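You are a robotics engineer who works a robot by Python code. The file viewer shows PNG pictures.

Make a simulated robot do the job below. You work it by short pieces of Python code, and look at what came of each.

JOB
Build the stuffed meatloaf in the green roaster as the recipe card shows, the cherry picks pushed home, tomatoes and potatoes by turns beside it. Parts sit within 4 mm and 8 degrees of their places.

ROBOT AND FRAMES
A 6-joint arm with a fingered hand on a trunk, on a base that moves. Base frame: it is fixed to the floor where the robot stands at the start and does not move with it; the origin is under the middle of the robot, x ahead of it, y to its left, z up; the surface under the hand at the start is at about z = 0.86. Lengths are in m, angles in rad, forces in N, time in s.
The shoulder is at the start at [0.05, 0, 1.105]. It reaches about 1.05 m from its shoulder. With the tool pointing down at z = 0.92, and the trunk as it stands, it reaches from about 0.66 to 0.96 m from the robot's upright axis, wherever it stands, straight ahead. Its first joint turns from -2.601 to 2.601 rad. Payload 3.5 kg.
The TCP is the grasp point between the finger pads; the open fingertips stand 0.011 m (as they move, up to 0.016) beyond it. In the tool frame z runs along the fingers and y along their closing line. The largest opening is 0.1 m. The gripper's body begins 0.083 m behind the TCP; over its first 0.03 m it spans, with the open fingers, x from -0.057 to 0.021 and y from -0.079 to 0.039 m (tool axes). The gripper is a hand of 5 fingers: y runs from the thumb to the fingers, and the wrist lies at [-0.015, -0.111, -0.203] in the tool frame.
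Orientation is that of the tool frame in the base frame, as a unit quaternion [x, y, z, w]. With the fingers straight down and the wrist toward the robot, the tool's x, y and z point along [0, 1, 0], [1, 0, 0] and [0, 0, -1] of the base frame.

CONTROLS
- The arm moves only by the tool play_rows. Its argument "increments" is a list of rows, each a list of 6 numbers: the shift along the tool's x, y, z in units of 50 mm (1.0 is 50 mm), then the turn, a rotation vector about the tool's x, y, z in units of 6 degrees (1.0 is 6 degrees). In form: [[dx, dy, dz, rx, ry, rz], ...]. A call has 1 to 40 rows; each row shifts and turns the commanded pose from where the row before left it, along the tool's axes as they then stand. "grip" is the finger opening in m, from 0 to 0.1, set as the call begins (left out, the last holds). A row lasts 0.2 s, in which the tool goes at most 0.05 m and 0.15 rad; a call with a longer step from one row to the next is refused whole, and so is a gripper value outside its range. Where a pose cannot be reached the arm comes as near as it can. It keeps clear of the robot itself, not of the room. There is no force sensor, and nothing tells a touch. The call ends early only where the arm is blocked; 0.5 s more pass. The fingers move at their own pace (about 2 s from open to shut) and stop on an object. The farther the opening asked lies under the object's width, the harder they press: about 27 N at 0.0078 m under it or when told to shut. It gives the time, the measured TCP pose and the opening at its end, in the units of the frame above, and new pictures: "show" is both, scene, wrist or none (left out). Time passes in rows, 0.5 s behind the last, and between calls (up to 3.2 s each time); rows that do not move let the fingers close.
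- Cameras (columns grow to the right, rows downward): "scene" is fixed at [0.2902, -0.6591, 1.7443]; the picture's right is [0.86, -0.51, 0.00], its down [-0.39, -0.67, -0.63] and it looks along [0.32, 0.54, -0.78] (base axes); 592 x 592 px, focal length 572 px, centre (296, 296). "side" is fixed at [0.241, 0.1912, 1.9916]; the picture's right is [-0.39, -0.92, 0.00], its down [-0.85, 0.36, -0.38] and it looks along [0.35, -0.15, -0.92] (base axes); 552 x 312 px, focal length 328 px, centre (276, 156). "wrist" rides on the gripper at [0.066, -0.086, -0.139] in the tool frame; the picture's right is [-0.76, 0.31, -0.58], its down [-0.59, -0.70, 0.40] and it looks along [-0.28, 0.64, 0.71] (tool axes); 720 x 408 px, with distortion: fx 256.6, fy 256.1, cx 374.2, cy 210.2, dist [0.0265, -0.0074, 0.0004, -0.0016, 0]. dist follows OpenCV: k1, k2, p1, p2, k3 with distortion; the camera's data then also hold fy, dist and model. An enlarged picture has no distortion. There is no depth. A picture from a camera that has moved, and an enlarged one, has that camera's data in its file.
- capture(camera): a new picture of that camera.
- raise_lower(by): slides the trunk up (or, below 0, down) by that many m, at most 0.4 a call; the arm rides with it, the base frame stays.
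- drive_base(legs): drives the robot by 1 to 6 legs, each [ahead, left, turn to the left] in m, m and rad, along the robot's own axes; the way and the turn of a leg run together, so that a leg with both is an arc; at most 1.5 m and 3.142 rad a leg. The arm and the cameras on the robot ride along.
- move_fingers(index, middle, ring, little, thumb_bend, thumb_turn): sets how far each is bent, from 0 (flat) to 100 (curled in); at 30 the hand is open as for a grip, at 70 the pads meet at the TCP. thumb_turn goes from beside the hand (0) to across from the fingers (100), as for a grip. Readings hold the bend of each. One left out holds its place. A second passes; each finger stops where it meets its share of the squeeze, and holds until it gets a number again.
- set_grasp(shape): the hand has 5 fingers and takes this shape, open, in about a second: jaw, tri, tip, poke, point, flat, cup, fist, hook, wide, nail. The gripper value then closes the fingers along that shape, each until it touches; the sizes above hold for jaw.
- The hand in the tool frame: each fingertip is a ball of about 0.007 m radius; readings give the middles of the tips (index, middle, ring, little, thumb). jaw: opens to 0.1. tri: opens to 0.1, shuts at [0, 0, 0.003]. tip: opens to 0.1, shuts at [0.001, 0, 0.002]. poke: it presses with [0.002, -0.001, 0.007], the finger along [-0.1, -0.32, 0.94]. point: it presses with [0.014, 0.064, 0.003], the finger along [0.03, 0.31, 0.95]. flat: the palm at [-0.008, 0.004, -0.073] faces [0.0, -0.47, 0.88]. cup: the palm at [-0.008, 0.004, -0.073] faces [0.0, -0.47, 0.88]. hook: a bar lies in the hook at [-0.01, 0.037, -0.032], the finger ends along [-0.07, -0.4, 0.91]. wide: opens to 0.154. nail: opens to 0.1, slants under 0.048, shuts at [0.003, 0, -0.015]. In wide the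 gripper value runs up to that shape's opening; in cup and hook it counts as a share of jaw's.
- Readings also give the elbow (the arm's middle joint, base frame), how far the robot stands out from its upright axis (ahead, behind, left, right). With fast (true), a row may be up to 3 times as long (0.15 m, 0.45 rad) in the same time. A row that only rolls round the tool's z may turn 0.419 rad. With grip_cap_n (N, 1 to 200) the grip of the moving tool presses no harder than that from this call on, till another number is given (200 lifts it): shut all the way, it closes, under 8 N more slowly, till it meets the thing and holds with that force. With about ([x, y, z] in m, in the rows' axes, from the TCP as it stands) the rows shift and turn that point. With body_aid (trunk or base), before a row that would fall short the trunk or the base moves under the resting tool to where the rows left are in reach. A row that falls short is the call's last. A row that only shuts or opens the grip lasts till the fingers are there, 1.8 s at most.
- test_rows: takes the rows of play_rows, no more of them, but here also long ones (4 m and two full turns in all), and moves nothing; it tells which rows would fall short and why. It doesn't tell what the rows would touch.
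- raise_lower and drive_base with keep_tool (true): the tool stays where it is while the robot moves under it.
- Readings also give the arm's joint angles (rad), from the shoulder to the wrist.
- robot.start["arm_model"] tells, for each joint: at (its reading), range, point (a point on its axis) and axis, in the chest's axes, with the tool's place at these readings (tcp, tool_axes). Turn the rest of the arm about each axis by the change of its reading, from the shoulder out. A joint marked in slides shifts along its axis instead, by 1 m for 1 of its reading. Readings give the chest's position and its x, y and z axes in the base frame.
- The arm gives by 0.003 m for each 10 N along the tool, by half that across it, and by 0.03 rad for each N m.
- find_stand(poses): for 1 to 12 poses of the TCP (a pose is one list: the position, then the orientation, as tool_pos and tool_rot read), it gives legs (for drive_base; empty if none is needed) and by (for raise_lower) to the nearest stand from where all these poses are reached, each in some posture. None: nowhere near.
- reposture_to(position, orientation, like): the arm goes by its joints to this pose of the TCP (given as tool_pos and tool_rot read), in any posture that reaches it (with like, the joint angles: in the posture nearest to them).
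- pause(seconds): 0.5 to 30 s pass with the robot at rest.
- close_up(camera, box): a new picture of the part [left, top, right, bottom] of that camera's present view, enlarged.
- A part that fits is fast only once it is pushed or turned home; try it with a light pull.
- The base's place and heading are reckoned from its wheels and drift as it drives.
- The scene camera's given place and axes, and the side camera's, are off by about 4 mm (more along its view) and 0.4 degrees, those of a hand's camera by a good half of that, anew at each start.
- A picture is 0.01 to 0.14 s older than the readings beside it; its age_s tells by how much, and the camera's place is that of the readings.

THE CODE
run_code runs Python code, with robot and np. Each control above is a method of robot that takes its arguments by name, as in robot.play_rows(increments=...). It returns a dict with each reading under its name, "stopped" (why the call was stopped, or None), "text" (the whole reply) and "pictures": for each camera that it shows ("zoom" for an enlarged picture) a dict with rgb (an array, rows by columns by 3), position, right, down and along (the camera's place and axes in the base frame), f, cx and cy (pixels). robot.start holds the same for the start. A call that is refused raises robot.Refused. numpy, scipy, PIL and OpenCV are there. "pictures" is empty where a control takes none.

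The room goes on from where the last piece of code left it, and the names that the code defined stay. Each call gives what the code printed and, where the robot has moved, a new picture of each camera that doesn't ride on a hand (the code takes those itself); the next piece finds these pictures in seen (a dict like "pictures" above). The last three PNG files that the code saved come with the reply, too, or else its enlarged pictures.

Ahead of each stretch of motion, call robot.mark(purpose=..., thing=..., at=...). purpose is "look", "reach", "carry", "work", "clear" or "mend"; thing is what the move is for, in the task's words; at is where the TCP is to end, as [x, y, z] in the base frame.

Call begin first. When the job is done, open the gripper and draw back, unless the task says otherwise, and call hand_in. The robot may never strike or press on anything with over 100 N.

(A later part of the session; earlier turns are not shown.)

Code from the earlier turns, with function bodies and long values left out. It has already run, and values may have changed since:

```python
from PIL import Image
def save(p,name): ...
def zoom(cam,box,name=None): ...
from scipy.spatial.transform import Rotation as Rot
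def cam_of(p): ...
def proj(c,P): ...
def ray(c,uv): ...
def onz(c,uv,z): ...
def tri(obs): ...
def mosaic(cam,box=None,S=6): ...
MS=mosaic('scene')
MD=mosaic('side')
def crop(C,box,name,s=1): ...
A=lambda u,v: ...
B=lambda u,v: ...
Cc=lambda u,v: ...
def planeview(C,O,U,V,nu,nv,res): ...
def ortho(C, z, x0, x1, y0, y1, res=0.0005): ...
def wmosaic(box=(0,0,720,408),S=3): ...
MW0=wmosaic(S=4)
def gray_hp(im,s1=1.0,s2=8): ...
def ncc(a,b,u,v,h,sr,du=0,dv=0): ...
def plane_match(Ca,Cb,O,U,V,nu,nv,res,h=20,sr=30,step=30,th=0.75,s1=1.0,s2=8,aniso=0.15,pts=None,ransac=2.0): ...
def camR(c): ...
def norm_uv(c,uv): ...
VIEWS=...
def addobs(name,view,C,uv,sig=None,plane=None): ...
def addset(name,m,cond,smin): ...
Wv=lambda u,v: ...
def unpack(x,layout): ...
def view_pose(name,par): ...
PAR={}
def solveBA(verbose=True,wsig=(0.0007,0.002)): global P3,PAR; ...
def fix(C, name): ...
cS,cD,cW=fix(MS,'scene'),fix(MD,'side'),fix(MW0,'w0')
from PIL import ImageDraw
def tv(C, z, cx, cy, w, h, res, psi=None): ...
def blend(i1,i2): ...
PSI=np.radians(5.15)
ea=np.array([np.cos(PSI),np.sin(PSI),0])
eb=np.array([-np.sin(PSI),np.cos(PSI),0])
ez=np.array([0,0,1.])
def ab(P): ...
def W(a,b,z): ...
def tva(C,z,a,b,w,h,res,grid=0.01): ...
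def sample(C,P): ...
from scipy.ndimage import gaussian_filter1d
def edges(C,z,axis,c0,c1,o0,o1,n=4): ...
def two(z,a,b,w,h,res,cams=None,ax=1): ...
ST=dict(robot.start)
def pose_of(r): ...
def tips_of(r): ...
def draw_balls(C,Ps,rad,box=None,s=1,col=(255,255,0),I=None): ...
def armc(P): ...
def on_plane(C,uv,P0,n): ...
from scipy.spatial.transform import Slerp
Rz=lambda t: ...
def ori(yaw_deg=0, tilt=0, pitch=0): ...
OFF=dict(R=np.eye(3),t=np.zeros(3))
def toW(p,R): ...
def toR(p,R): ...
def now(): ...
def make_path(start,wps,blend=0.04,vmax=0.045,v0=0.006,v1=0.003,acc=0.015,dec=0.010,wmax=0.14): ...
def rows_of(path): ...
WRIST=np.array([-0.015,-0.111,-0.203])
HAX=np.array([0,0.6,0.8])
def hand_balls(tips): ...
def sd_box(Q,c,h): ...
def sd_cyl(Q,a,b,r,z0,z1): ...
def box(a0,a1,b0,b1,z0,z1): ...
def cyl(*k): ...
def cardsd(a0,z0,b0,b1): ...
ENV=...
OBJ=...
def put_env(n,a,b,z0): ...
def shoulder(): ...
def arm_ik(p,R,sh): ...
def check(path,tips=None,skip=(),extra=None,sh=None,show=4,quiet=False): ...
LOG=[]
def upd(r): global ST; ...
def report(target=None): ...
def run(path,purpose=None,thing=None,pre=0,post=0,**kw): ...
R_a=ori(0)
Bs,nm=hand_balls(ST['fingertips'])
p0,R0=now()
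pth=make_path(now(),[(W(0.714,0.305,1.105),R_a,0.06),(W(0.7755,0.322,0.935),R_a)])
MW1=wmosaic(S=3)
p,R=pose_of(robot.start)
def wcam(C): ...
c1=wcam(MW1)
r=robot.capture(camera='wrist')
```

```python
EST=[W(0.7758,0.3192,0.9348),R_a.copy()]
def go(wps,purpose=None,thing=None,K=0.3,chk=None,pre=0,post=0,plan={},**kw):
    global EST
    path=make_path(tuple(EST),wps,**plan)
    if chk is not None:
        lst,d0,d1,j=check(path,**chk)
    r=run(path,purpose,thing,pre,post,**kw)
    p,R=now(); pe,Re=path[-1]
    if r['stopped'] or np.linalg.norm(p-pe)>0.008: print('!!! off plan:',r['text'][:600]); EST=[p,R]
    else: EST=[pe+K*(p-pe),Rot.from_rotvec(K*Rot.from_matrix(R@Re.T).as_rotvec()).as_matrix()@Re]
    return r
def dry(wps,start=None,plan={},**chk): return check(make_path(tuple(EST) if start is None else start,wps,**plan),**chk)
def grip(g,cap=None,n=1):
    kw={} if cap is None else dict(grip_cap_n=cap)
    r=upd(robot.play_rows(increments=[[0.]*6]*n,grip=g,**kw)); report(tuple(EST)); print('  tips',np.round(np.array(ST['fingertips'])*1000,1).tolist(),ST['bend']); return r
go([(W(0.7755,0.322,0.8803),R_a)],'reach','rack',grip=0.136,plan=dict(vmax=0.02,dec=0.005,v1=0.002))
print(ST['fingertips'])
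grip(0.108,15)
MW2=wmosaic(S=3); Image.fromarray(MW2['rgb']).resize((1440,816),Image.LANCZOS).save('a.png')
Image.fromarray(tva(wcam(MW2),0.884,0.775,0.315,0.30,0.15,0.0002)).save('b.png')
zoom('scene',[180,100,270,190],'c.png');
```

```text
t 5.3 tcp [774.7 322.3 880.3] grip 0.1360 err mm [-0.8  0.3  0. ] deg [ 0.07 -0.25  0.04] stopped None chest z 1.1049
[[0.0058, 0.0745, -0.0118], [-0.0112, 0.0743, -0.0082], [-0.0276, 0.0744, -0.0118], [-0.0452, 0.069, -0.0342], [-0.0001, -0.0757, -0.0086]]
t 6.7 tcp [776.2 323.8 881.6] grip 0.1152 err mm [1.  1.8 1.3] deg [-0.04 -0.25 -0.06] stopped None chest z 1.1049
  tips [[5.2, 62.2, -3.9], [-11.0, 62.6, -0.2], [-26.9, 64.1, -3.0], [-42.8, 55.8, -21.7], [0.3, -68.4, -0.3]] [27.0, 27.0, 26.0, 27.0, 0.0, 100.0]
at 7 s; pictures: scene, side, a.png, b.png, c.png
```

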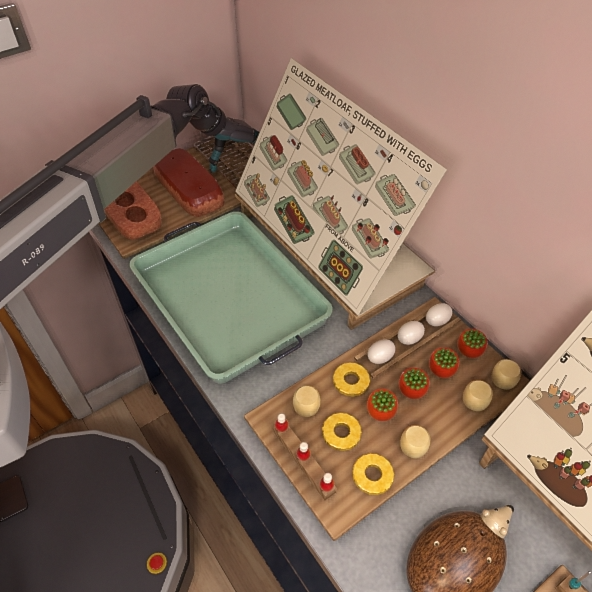

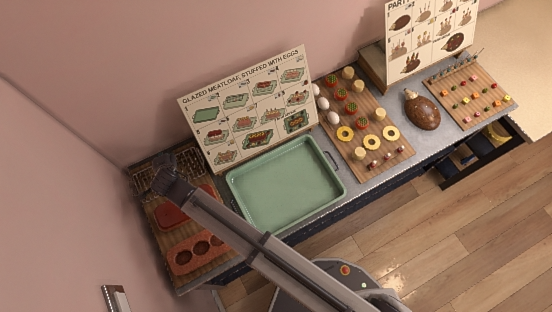

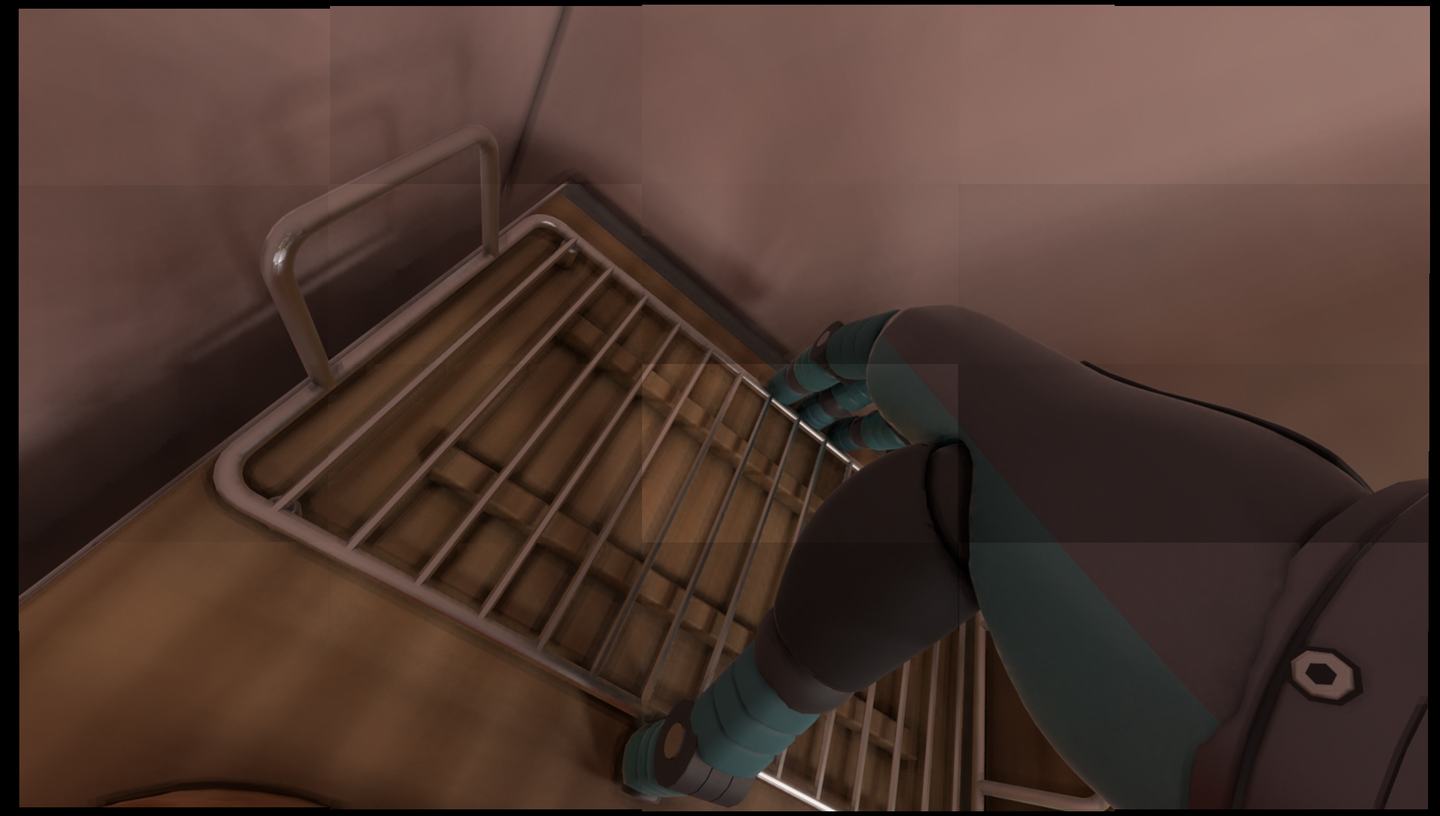

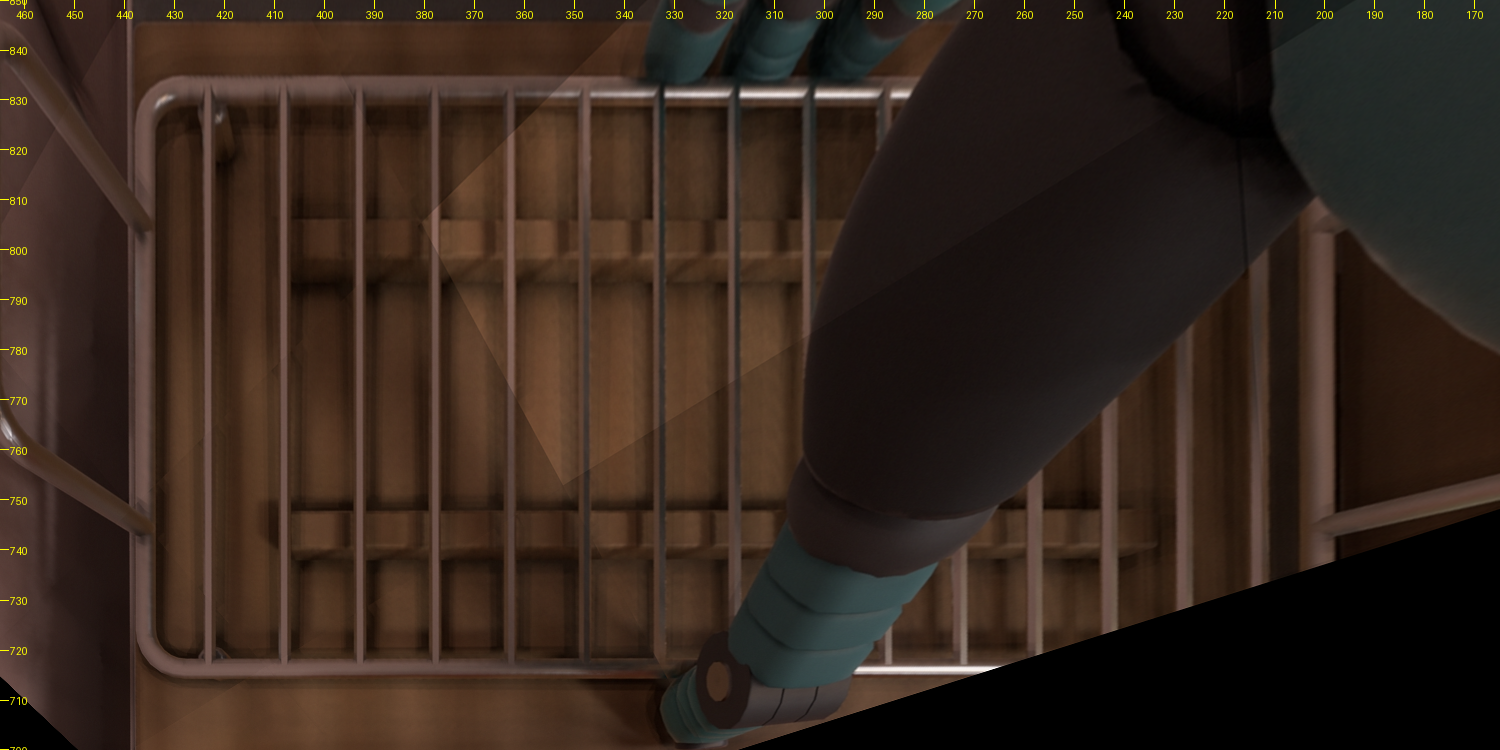

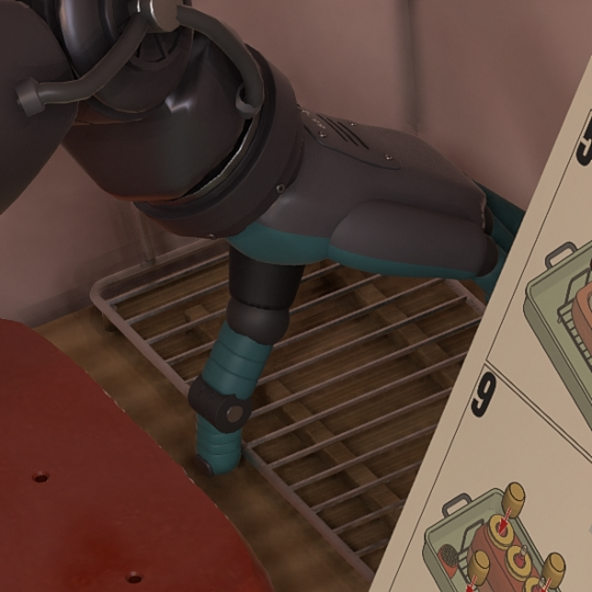

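```python
for k in ('rack','handleL','handleR'): ENV.pop(k)
def held_rack(dx=-0.005):
    E=[[dx+x,y,-0.003,0.002] for x in np.linspace(-0.118,0.118,9) for y in (-0.06,0.057)]
    E+=[[dx+x,y,0.007,0.002] for x in (-0.104,0.104) for y in (-0.055,0.053)]
    E+=[[dx+x,y,-0.05,0.003] for x in (-0.13,0.13) for y in (-0.03,0,0.03)]
    return np.array(E)
wps=[(W(0.774,0.325,0.962),R_a,0.04),(W(0.64,0.322,0.968),R_a,0.05),(W(0.611,0.251,0.968),R_a)]
dry(wps,extra=held_rack(),show=6)
dry([(W(0.539,-0.020,0.968),R_a)],start=wps[-1][:2],extra=held_rack(),show=6)
go(wps,'carry','rack',plan=dict(vmax=0.035,v0=0.004,acc=0.008))
print(ST['fingertips'])
MW3=wmosaic(S=3); Image.fromarray(MW3['rgb']).resize((1440,816),Image.LANCZOS).save('a.png')
```

```text
rows 10 reach 0.514..0.688 j5 1.14 | boardL-held -0.8@0; card-held 9.2@6; stand-held 10.2@0; counter-held 11.2@0; left wall-held 13.6@3; top-thumb 16.7@2
rows 10 reach 0.385..0.514 j5 1.13 | card-held 34.3@0; stand-held 39.2@0; top-held 45.0@0; bottom-held 51.0@4; pan far-held 59.0@0; pan left-held 59.0@0
t 9.3 tcp [610.6 252.3 968.2] grip 0.1082 err mm [-0.4  1.3  0.2] deg [ 0.07 -0.25 -0.04] stopped None chest z 1.1049
[[0.0063, 0.0593, -0.0025], [-0.0116, 0.0606, 0.0029], [-0.0269, 0.0604, -0.0021], [-0.0442, 0.0568, -0.0228], [-0.0005, -0.0614, 0.0021]]
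at 9 s; pictures: scene, side, a.png
```

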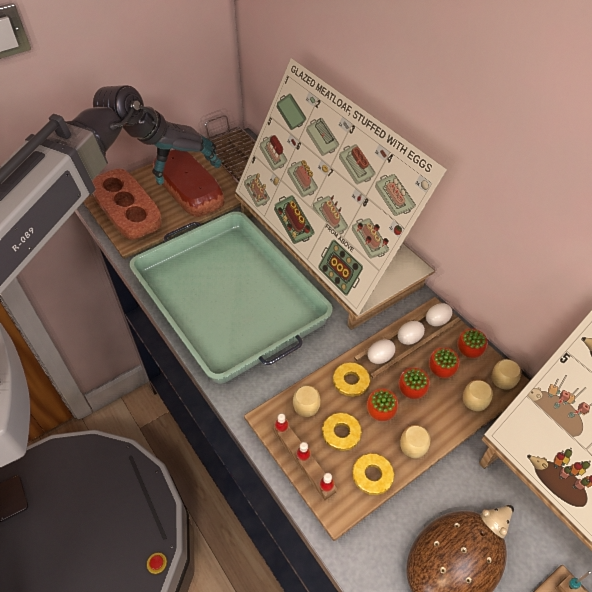

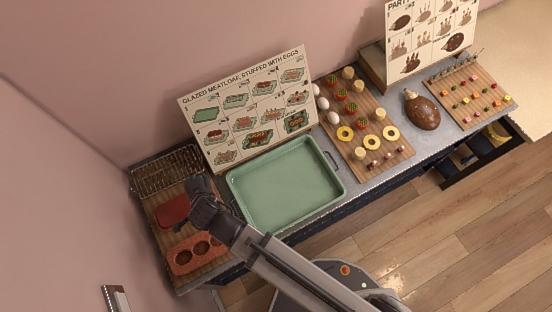

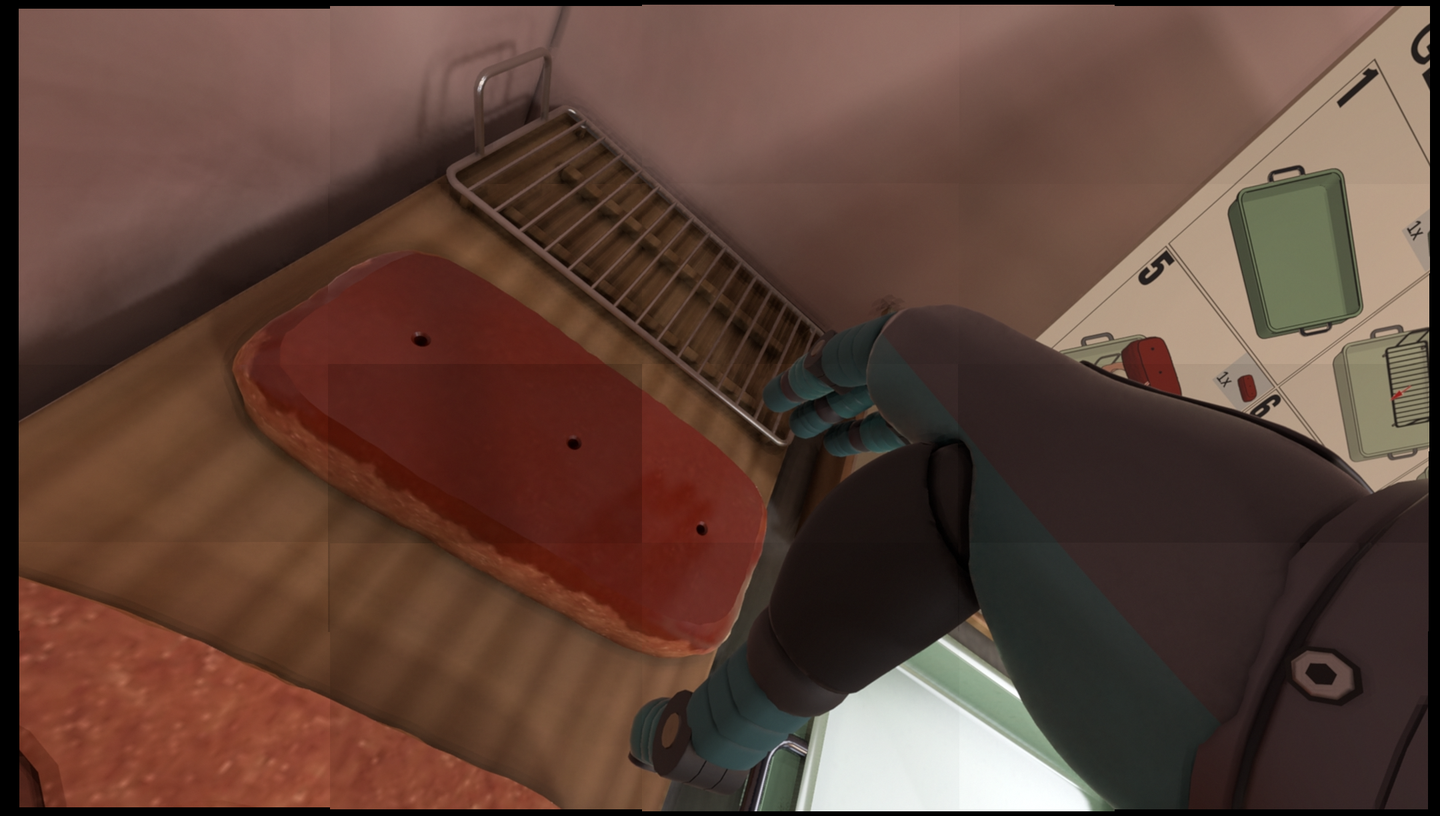

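```python
ST2=LOG[3]; ST3=dict(ST); print(ST2['t'],ST2['fingertips'])
c2=wcam(MW2); c3=wcam(MW3)
I1=draw_balls(c2,tips_of(ST2),[0.007]*4+[0.0085],[1080,430,1400,750],2.5); I2=draw_balls(c3,tips_of(ST3),[0.007]*4+[0.0085],[1080,430,1400,750],2.5)
I3=draw_balls(c2,tips_of(ST2),[0.007]*4+[0.0085],[880,900,1200,1220],2.5); I4=draw_balls(c3,tips_of(ST3),[0.007]*4+[0.0085],[880,900,1200,1220],2.5)
Image.fromarray(np.vstack([np.hstack([I1,I2]),np.hstack([I3,I4])])).save('a.png')
def look(cam,P,half=45):
    # one enlarged picture of a fixed camera round the world point P, with corrected pose
    base={'scene':cS,'side':cD}[cam]; u,v=proj(base,P)[0]/6
    Wd,Hd=(592,592) if cam=='scene' else (552,312); hw=half; hh=half*Hd/Wd
    u=np.clip(u,hw,Wd-hw); v=np.clip(v,hh,Hd-hh)
    p=zoom(cam,[float(u-hw),float(v-hh),float(u+hw),float(v+hh)]); C=cam_of(p); C['rgb']=np.asarray(p['rgb']); return fix(C,cam)
d=look('side',W(0.775,0.317,0.884),55)
Image.fromarray(np.vstack([tva(c,0.884,0.775,0.315,0.30,0.15,0.0002) for c in (d,c3)])).save('b.png')
```

```text
6.7 [[0.0052, 0.0622, -0.0039], [-0.011, 0.0626, -0.0002], [-0.0269, 0.0641, -0.003], [-0.0428, 0.0558, -0.0217], [0.0003, -0.0684, -0.0003]]
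at 9 s; pictures: a.png, b.png
```

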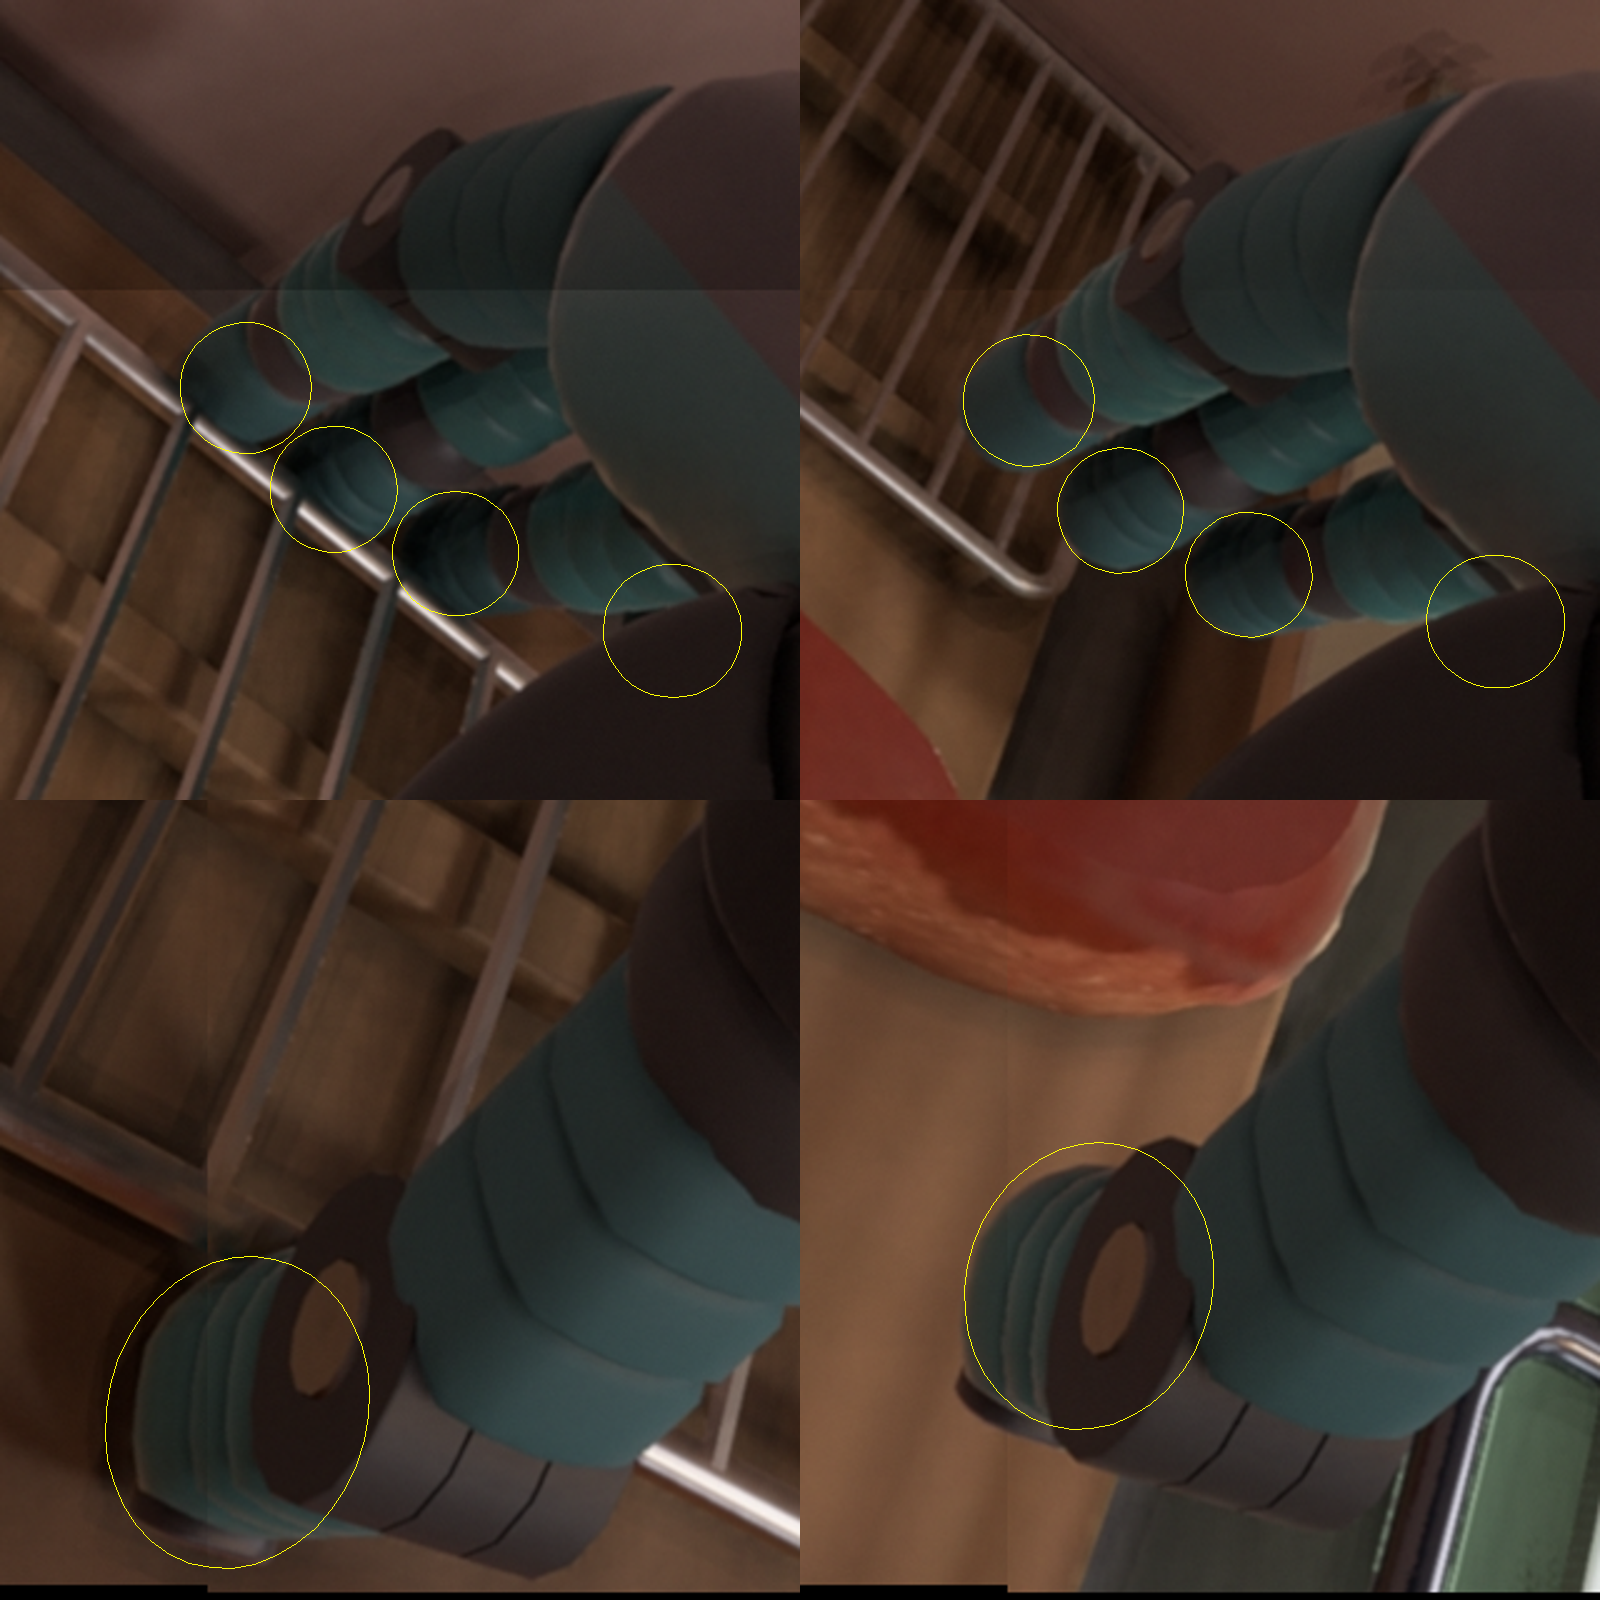

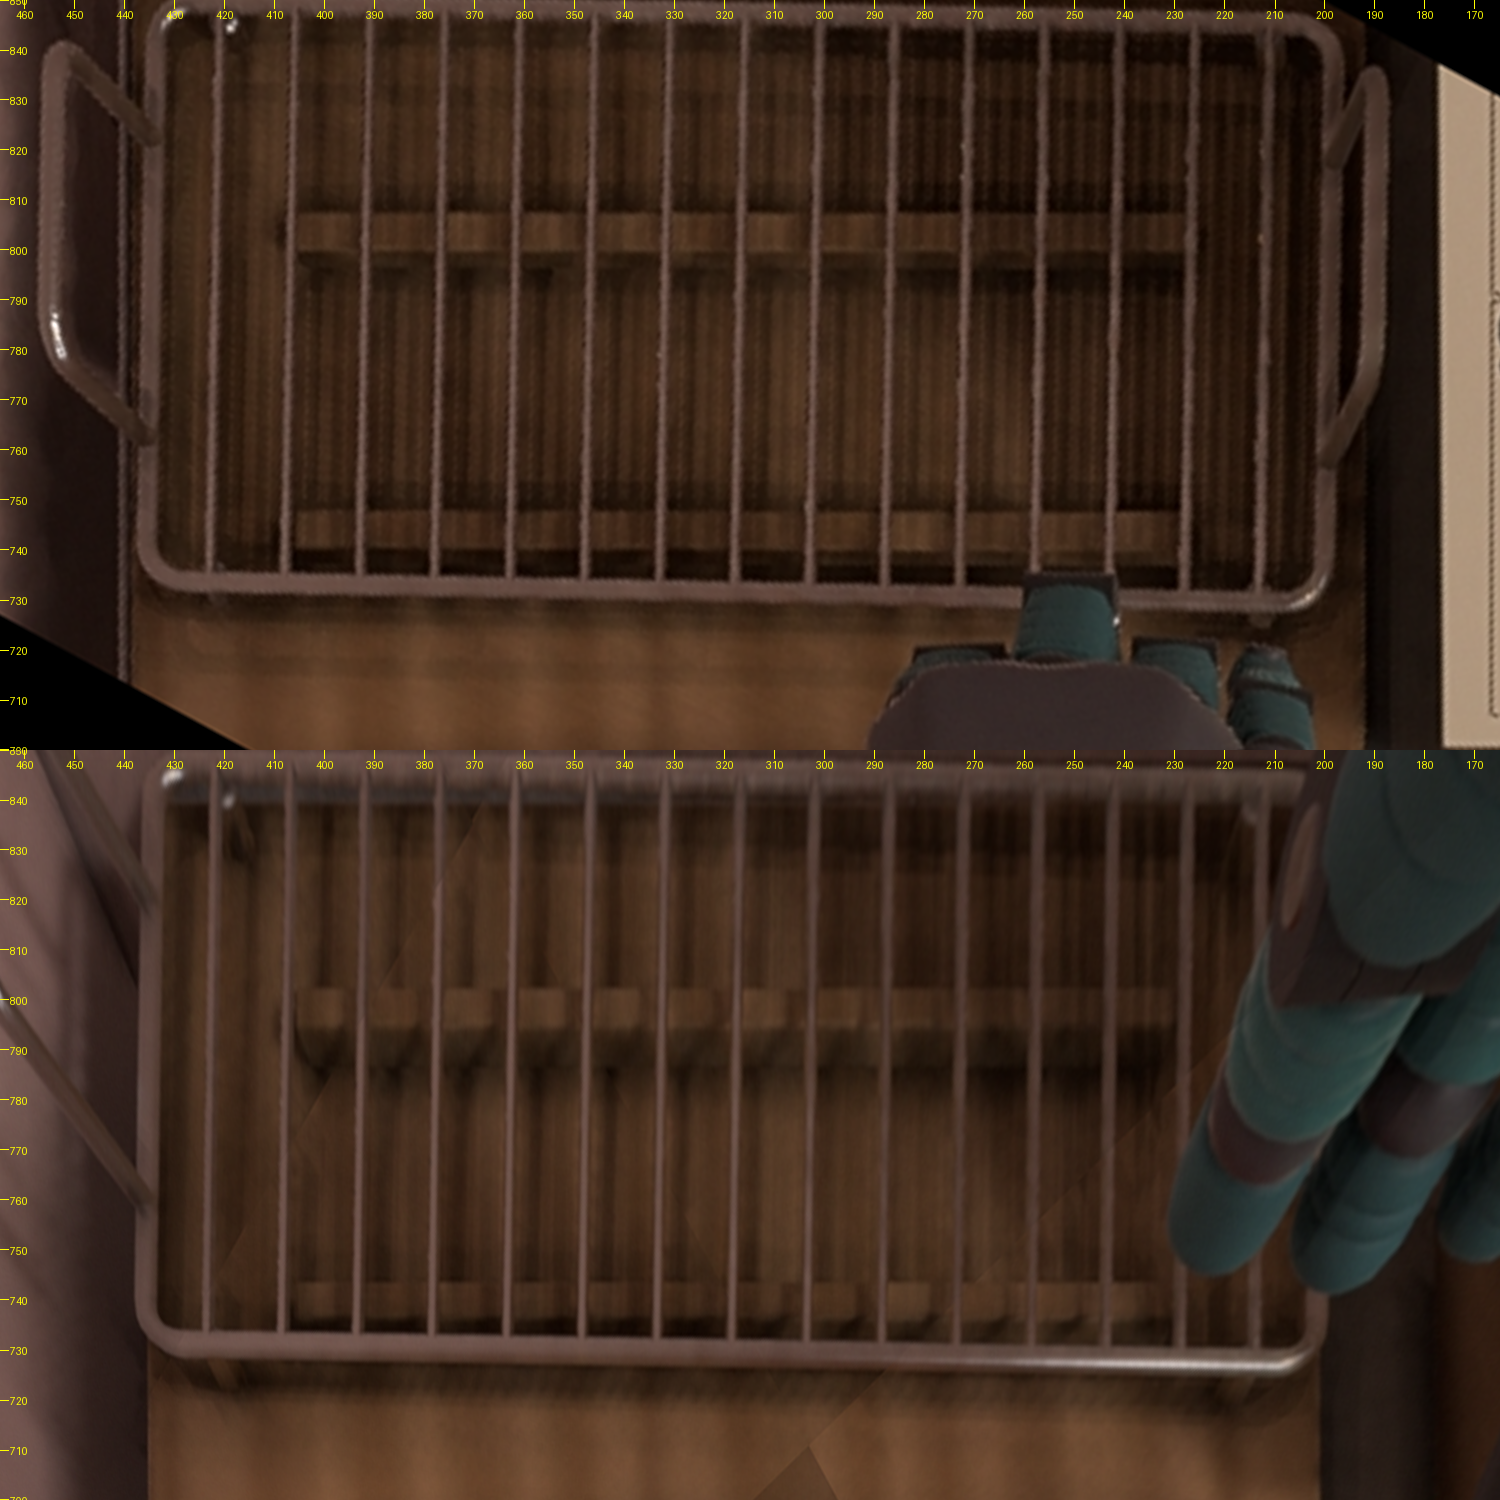

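```python
def toolview(C,x,st=None,y0=-0.11,y1=0.10,z0=-0.13,z1=0.03,res=0.00025,pose=None):
    p,R=toW(*pose_of(st or ST)) if pose is None else pose
    im=planeview(C,p+R@np.array([x,y0,z0]),R[:,1],R[:,2],int((y1-y0)/res),int((z1-z0)/res),res)
    I=Image.fromarray(im); d=ImageDraw.Draw(I)
    for k in range(int(np.ceil(y0*100)),int(y1*100)+1): u=(k/100-y0)/res; d.line([u,0,u,8],fill=(255,255,0)); d.text((u-6,9),str(k*10),fill=(255,255,0))
    for k in range(int(np.ceil(z0*100)),int(z1*100)+1): v=(k/100-z0)/res; d.line([0,v,8,v],fill=(255,255,0)); d.text((10,v-5),str(k*10),fill=(255,255,0))
    for t in (st or ST)['fingertips']:
        if abs(t[0]-x)<0.008: u=(t[1]-y0)/res; v=(t[2]-z0)/res; r=0.007/res; d.ellipse([u-r,v-r,u+r,v+r],outline=(255,255,0))
    return np.array(I)
s3=look('scene',W(0.60,0.25,1.01),55); Image.fromarray(s3['rgb']).resize((1184,1184),Image.BICUBIC).save('a.png')
Image.fromarray(np.vstack([np.hstack([toolview(s3,0),toolview(s3,-0.011)]),np.hstack([toolview(s3,-0.027),toolview(s3,-0.044)])])).save('b.png')
```

```text
at 9 s; pictures: a.png, b.png
```

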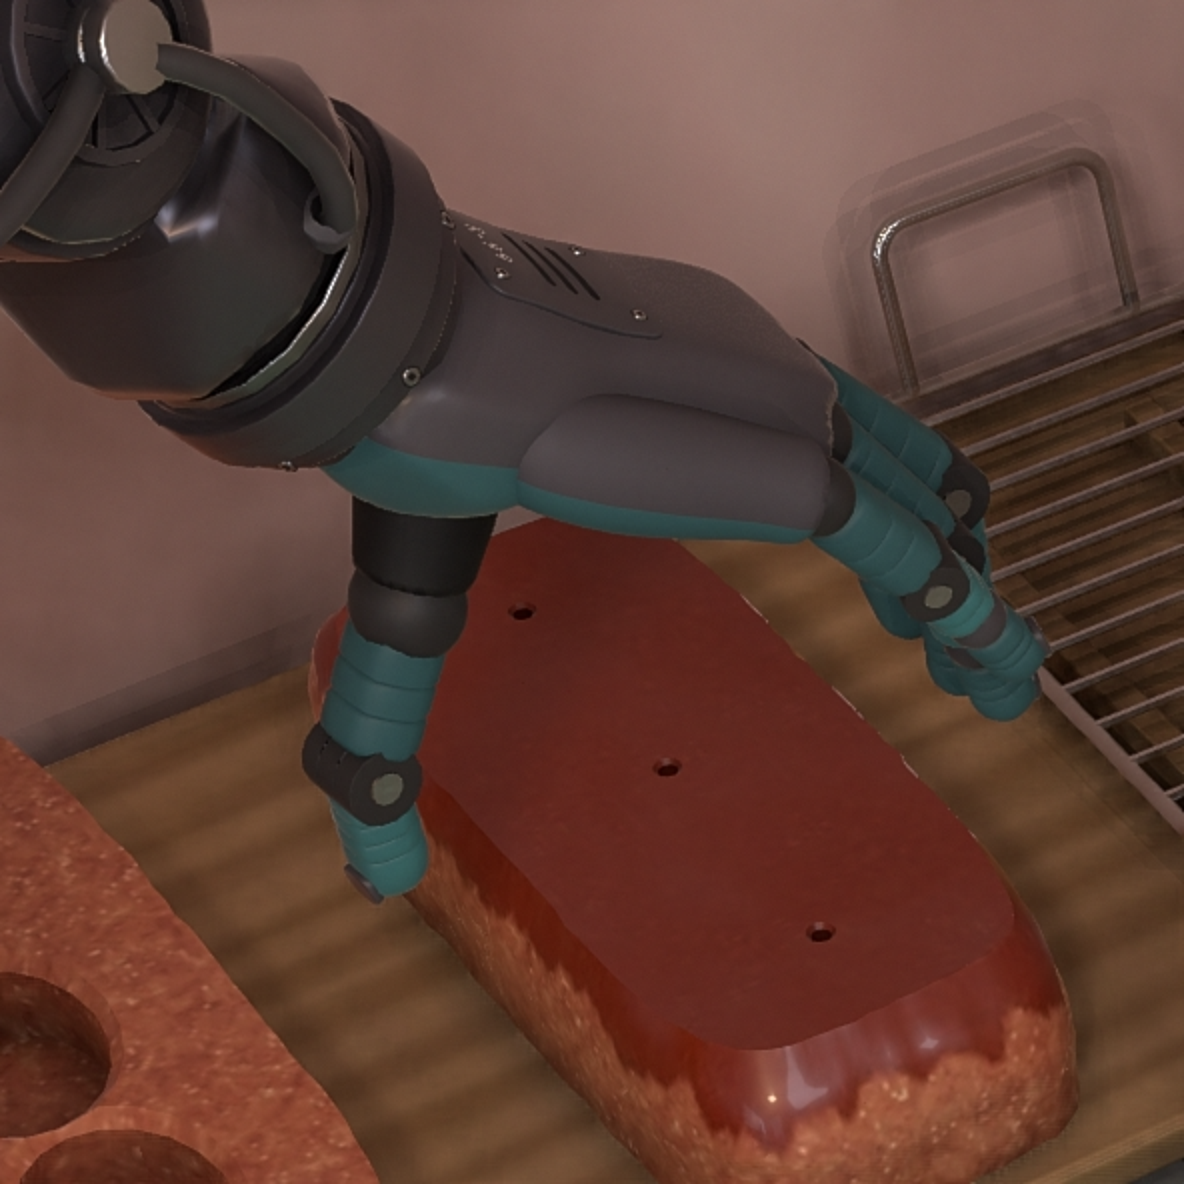

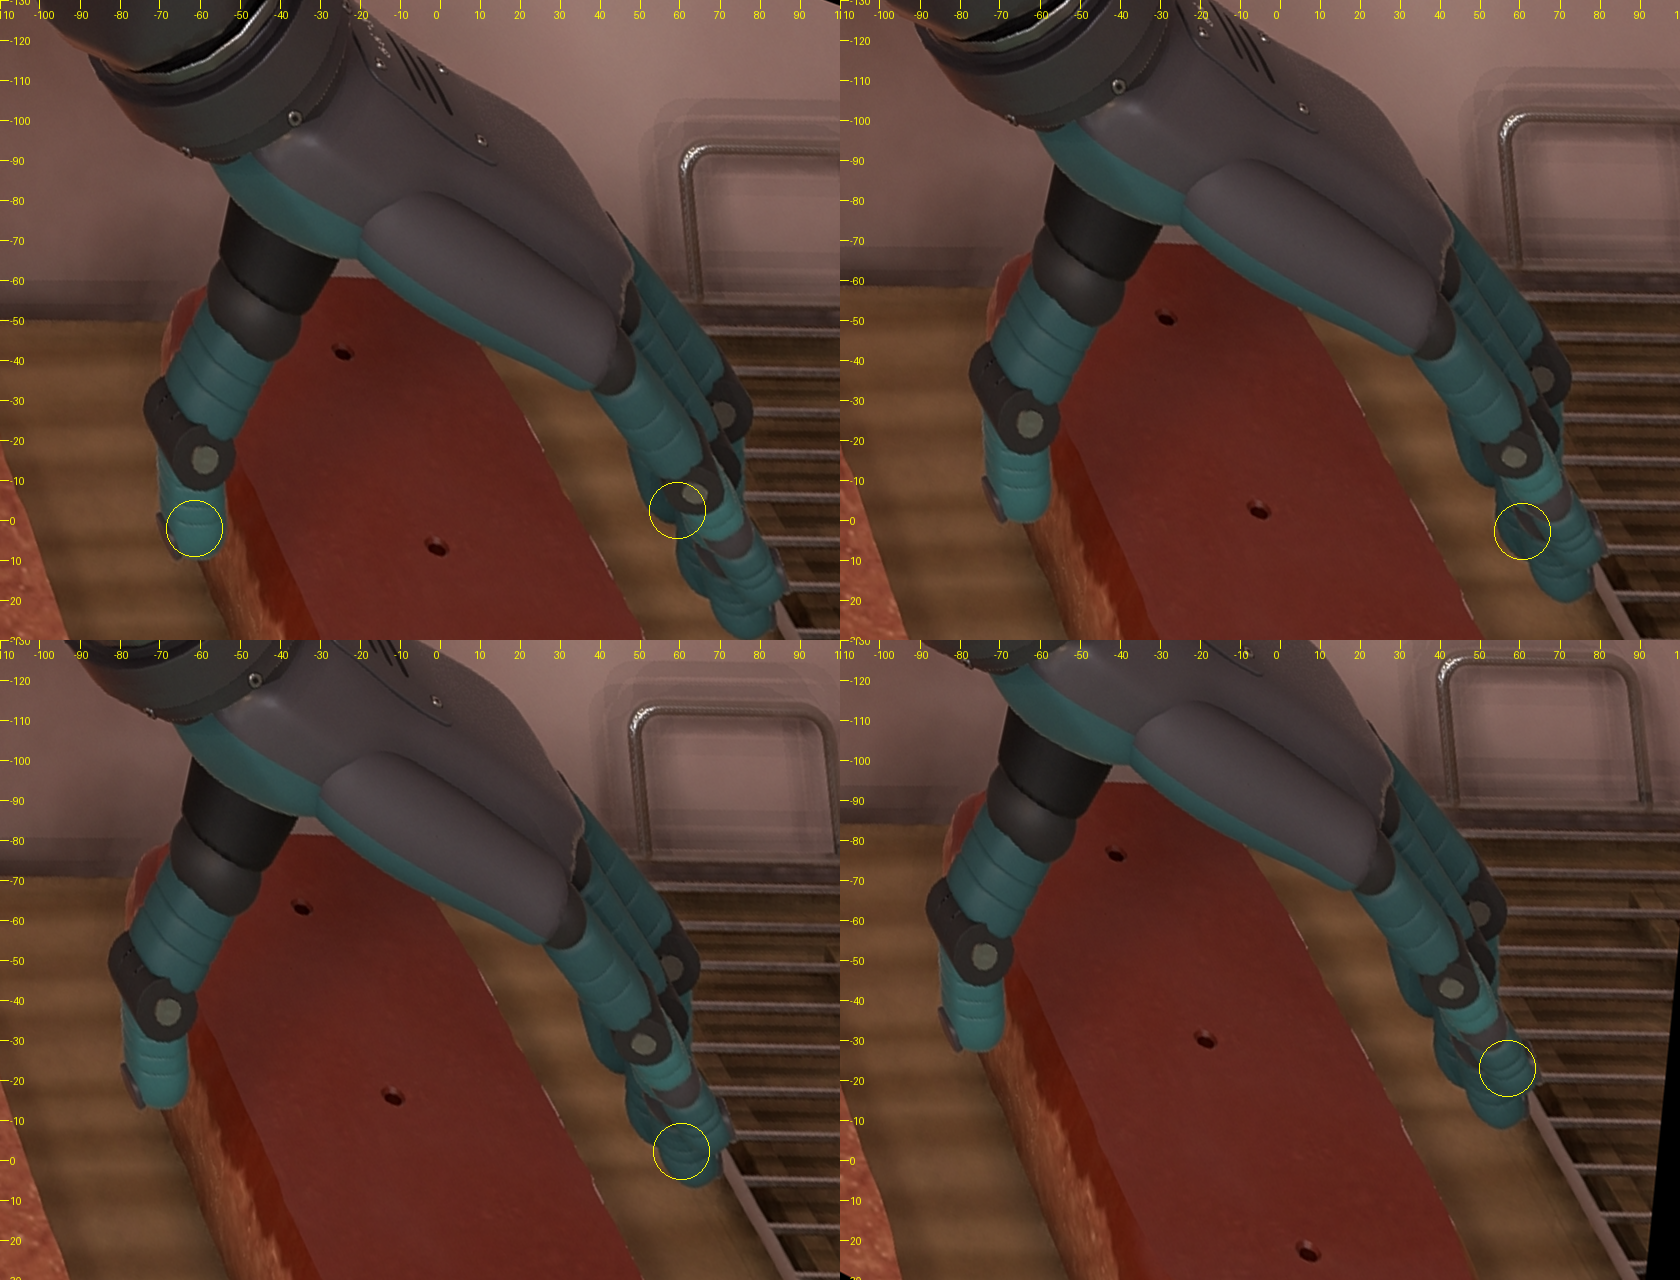

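```python
def addview(name,C,stand=0): VIEWS[name]=dict(kind='wrist',p=C['position'],R=camR(C),stand=stand)
for n,C in (('w1',MW1),('w2',MW2),('w3',MW3)): addview(n,C)
tl=W(0.8347,0.1752,1.1841); cU=-eb; cV=-0.5*ea-0.866*ez; cO=tl-0.02*cU-0.02*cV
def link(name,view,Cv,ref,Cref,m,plane=None,other=None):
    # matches of a wrist view with a reference view; the point's place is fixed by the fixed cameras where both see it
    for k,a,b,s,Pa,Pb in m:
        addobs((name,k),ref,Cref,a,plane=plane); addobs((name,k),view,Cv,b)
MD2=mosaic('side',box=[120,35,330,290]); cD2=fix(MD2,'side')
mc_sd=plane_match(cS,cD2,cO,cU,cV,1150,850,0.0004,h=20,sr=12,step=30,s1=1.5)
link('card2','side',MD2,'scene',MS,mc_sd,'card')
for n,C in (('w0',MW0),('w3',MW3)):
    m=plane_match(cS,wcam(C),cO,cU,cV,1150,850,0.0004,h=20,sr=20,step=30,s1=1.5); print(n,len(m)); link('card2',n,C,'scene',MS,m,'card')
Ol=W(0.54,0.43,0.908)
m=plane_match(cD,cS,Ol,-eb,-ea,560,300,0.0004,h=18,sr=10,step=14,th=0.8,s1=1.2,s2=5); print(len(m)); link('lf','scene',MS,'side',MD,m,'loaf')
m=plane_match(cD,c3,Ol,-eb,-ea,560,300,0.0004,h=18,sr=14,step=14,th=0.7,s1=1.2,s2=5); print(len(m)); link('lf','w3',MW3,'side',MD,m,'loaf')
Ot=W(0.6332+0.01,0.3094+0.076,0.914)
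hp=[(50,50),(380,50),(710,50)]
for n,C,cc in (('scene',MS,cS),('w3',MW3,c3),('w0',MW0,cW)):
    m=plane_match(cD,cc,Ot+0.01*ea+0.01*eb,-eb,-ea,860,200,0.0002,h=22,sr=22,pts=[(u+50,v+50) for u,v in hp],th=0.5,s1=2,s2=14,ransac=None); print(n,len(m))
    for k,a,b,s,Pa,Pb in m: print('  ',k,round(s,2),(ab(Pb-Pa)*1000).round(2))
# rack wire crossings, by intersecting measured wire lines in each view
def line_peaks(C,z,axis,c0,c1,o0,o1):
    t=np.arange(c0,c1,0.0001); prof=0
    for o in np.linspace(o0,o1,30):
        P=np.array([W(x,o,z) if axis=='a' else W(o,x,z) for x in t]); prof=prof+sample(C,P)/30
    return t,prof
import matplotlib; matplotlib.use('Agg'); import matplotlib.pyplot as plt
fig,ax=plt.subplots(4,1,figsize=(14,14))
for nm,C in (('S',cS),('D',cD),('w0',cW),('w1',c1),('w2',c2)):
    for i,(axis,c0,c1_,o0,o1) in enumerate((('a',0.708,0.728,0.36,0.41),('a',0.823,0.843,0.36,0.41),('b',0.415,0.445,0.75,0.80),('b',0.355,0.385,0.75,0.80))):
        t,pr=line_peaks(C,0.884,axis,c0,c1_,o0,o1); ax[i].plot(t*1000,pr[:,2]/pr[:,0],label=nm); ax[i].grid(True)
ax[0].legend(); plt.tight_layout(); plt.savefig('a.png',dpi=80); plt.close()
s=solveBA(2)
```

```text
w0 142
w3 42
227
27
scene 3
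   (100, 100) 0.94 [-0.08 -0.72  0.  ]
   (430, 100) 0.9 [-0.11 -0.63  0.  ]
   (760, 100) 0.89 [-0.11 -0.69  0.  ]
w3 3
   (100, 100) 0.98 [-2.04  0.03  0.  ]
   (430, 100) 0.99 [-1.96  0.28  0.  ]
   (760, 100) 0.97 [-1.8   0.83  0.  ]
w0 2
   (430, 100) 0.9 [-0.21 -0.71  0.  ]
   (760, 100) 0.92 [0.09 0.08 0.  ]
Traceback (most recent call last):
  File "code22", line 28, in <module>
    import matplotlib; matplotlib.use('Agg'); import matplotlib.pyplot as plt
    ^^^^^^^^^^^^^^^^^
ModuleNotFoundError: No module named 'matplotlib'
at 9 s; pictures: 216_zoom.png, 217_zoom.png, 218_zoom.png
```

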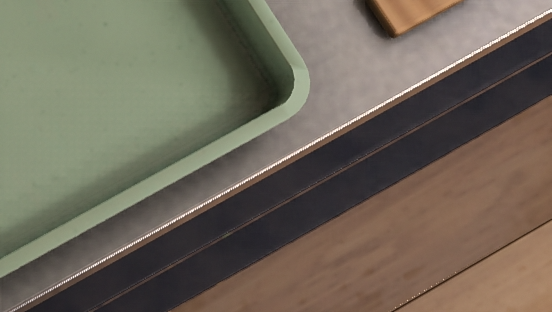

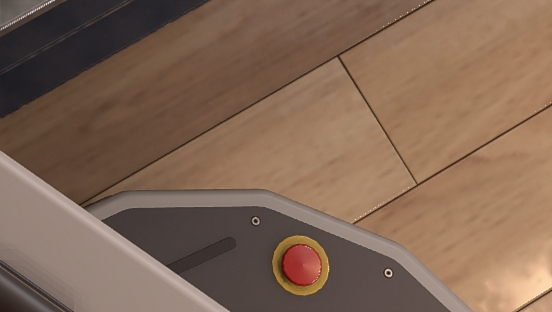

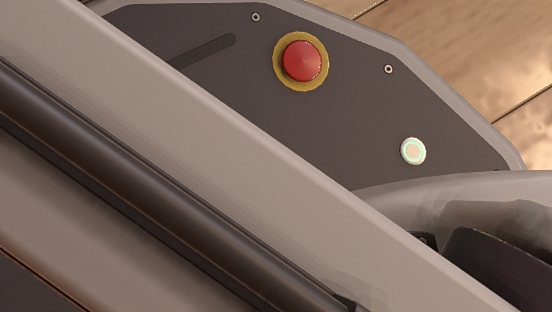

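```python
for n,C,cc in (('scene',MS,cS),('w3',MW3,c3),('w0',MW0,cW)):
    m=plane_match(cD,cc,Ot+0.01*ea+0.01*eb,-eb,-ea,860,200,0.0002,h=22,sr=22,pts=[(u+50,v+50) for u,v in hp],th=0.5,s1=2,s2=14,ransac=None)
    link('hl',n,C,'side',MD,m)
s=solveBA(2)
def refresh():
    global cS,cD; cS,cD=fix(MS,'scene'),fix(MD,'side')
refresh(); cW=fix(MW0,'w0'); c3=fix(MW3,'w3'); c1=wcam(MW1); c2=wcam(MW2)
def wire(C,z,axis,c,o0,o1,half=0.006):
    t,pr=line_peaks(C,z,axis,c-half,c+half,o0,o1); q=gaussian_filter1d(pr[:,2],1.5); th=(np.percentile(q,15)+np.percentile(q,80))/2
    i=np.where(q>th)[0]; return (t[i[0]]+t[i[-1]])/2,(t[i[-1]]-t[i[0]])
for nm,C in (('S',cS),('D',cD),('w0',cW),('w1',c1),('w2',c2)):
    print(nm,ab(C['position']).round(3),[np.round(np.array(wire(C,0.884,*k))*1000,1).tolist() for k in (('a',0.717,0.365,0.375),('a',0.833,0.365,0.375),('b',0.4075,0.76,0.79,0.004),('b',0.3475,0.76,0.79,0.004))])
for k in P3:
    if k[0]=='hl': print((ab(P3[k])*1000).round(2))
```

```text
scene [ 0.54  6.18 -8.14  4.94  0.48 -3.78]
side [ 2.05  2.06  1.42 -2.92  1.08  0.72]
mount [-1.29 -3.14  1.74 -1.12 -0.86 -0.63]
w0 [-0.17  0.34 -0.21  0.58  1.11 -0.02]
w1 [0. 0. 0. 0. 0. 0.]
w2 [-0.  0. -0.  0.  0. -0.]
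w3 [ 0.42 -0.03  0.18 -0.61 -0.45  0.08]
{'scene': 0.03, 'side': 0.03, 'w0': 0.07, 'w3': 0.11}
loaf 0.9083 0.0001
pan 0.8642 0.0002
cnt 0.8598 0.0005
floor 0.0001 0.0008
S [ 0.225 -0.691  1.747] [[716.8, 4.4], [832.8, 4.5], [408.1, 3.5], [349.2, 4.5]]
D [0.255 0.168 1.99 ] [[717.1, 3.9], [833.1, 4.1], [408.0, 2.3], [347.8, 2.2]]
w0 [0.643 0.259 1.249] [[717.2, 3.6], [832.8, 4.1], [408.2, 2.0], [347.6, 3.6]]
w1 [0.692 0.387 1.07 ] [[714.7, 7.4], [831.9, 3.9], [407.5, 2.5], [348.9, 5.1]]
w2 [0.693 0.391 1.019] [[714.8, 7.6], [833.5, 4.4], [408.7, 2.2], [349.1, 4.7]]
[632.52 375.59 913.61]
[632.62 309.42 913.56]
[632.77 243.6  913.48]
at 9 s; pictures: none, as the robot has not moved
```

```python
def intool(C,uv,x,st):
    p,R=toW(*pose_of(st)); P=on_plane(C,uv,p+R[:,0]*x,R[:,0]); return (R.T@(P-p)*1000).round(1)
for x in (0.013,0.016,0.019): print('index PIP grip',intool(c2,(1080+388/2.5,430+195/2.5),x,ST2),'free',intool(c3,(1080+367/2.5,430+230/2.5),x,ST3))
for x in (0.006,0.009): print('thumb IP grip',intool(c2,(880+328/2.5,900+527/2.5),x,ST2),'free',intool(c3,(880+315/2.5,900+488/2.5),x,ST3))
s3=fix(s3,'scene')
print('middle PIP',intool(s3,(958/2,501/2),-0.019,ST3),'little PIP',intool(s3,(938/2,595/2),-0.051,ST3),'thumb IP',intool(s3,(388/2,790/2),-0.009,ST3))
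d=fix(d,'side')
for C in (d,c3):
    print([np.round(np.array(wire(C,0.884,*k))*1000,1).tolist() for k in (('a',0.7335,0.395,0.403),('a',0.731,0.275,0.283),('a',0.8495,0.395,0.403),('a',0.847,0.275,0.283),('b',0.4075,0.78,0.80,0.004),('b',0.2425,0.78,0.80,0.004))])
Image.fromarray(tva(d,0.884,0.80,0.315,0.30,0.18,0.0002)).save('a.png')
d3=look('side',W(0.62,0.25,1.0),40)
draw_balls(d3,tips_of(ST3),0.007,s=2.5).save('b.png')
Image.fromarray(np.hstack([toolview(c2,0.006,ST2,0.02,0.09,-0.06,0.02,0.0001),toolview(c3,0.006,ST3,0.02,0.09,-0.06,0.02,0.0001)])).save('c.png')
```

```text
index PIP grip [ 13.   62.8 -34.9] free [ 13.   58.8 -32.8]
index PIP grip [ 16.   54.8 -40.6] free [ 16.   51.1 -38.6]
index PIP grip [ 19.   46.8 -46.3] free [ 19.   43.3 -44.4]
thumb IP grip [  6.  -64.7 -19.3] free [  6.  -63.1 -15.2]
thumb IP grip [  9.  -65.5 -25.2] free [  9.  -64.  -21.2]
middle PIP [-19.   61.1 -42.6] little PIP [-51.   38.9 -49.5] thumb IP [ -9.  -62.4 -22.3]
[[732.5, 4.3], [728.7, 7.5], [848.5, 4.2], [846.4, 4.4], [409.0, 5.0], [242.3, 2.3]]
[[732.3, 5.3], [730.5, 4.6], [851.1, 8.7], [846.7, 5.3], [407.8, 2.5], [242.5, 2.6]]
at 9 s; pictures: a.png, b.png, c.png
```

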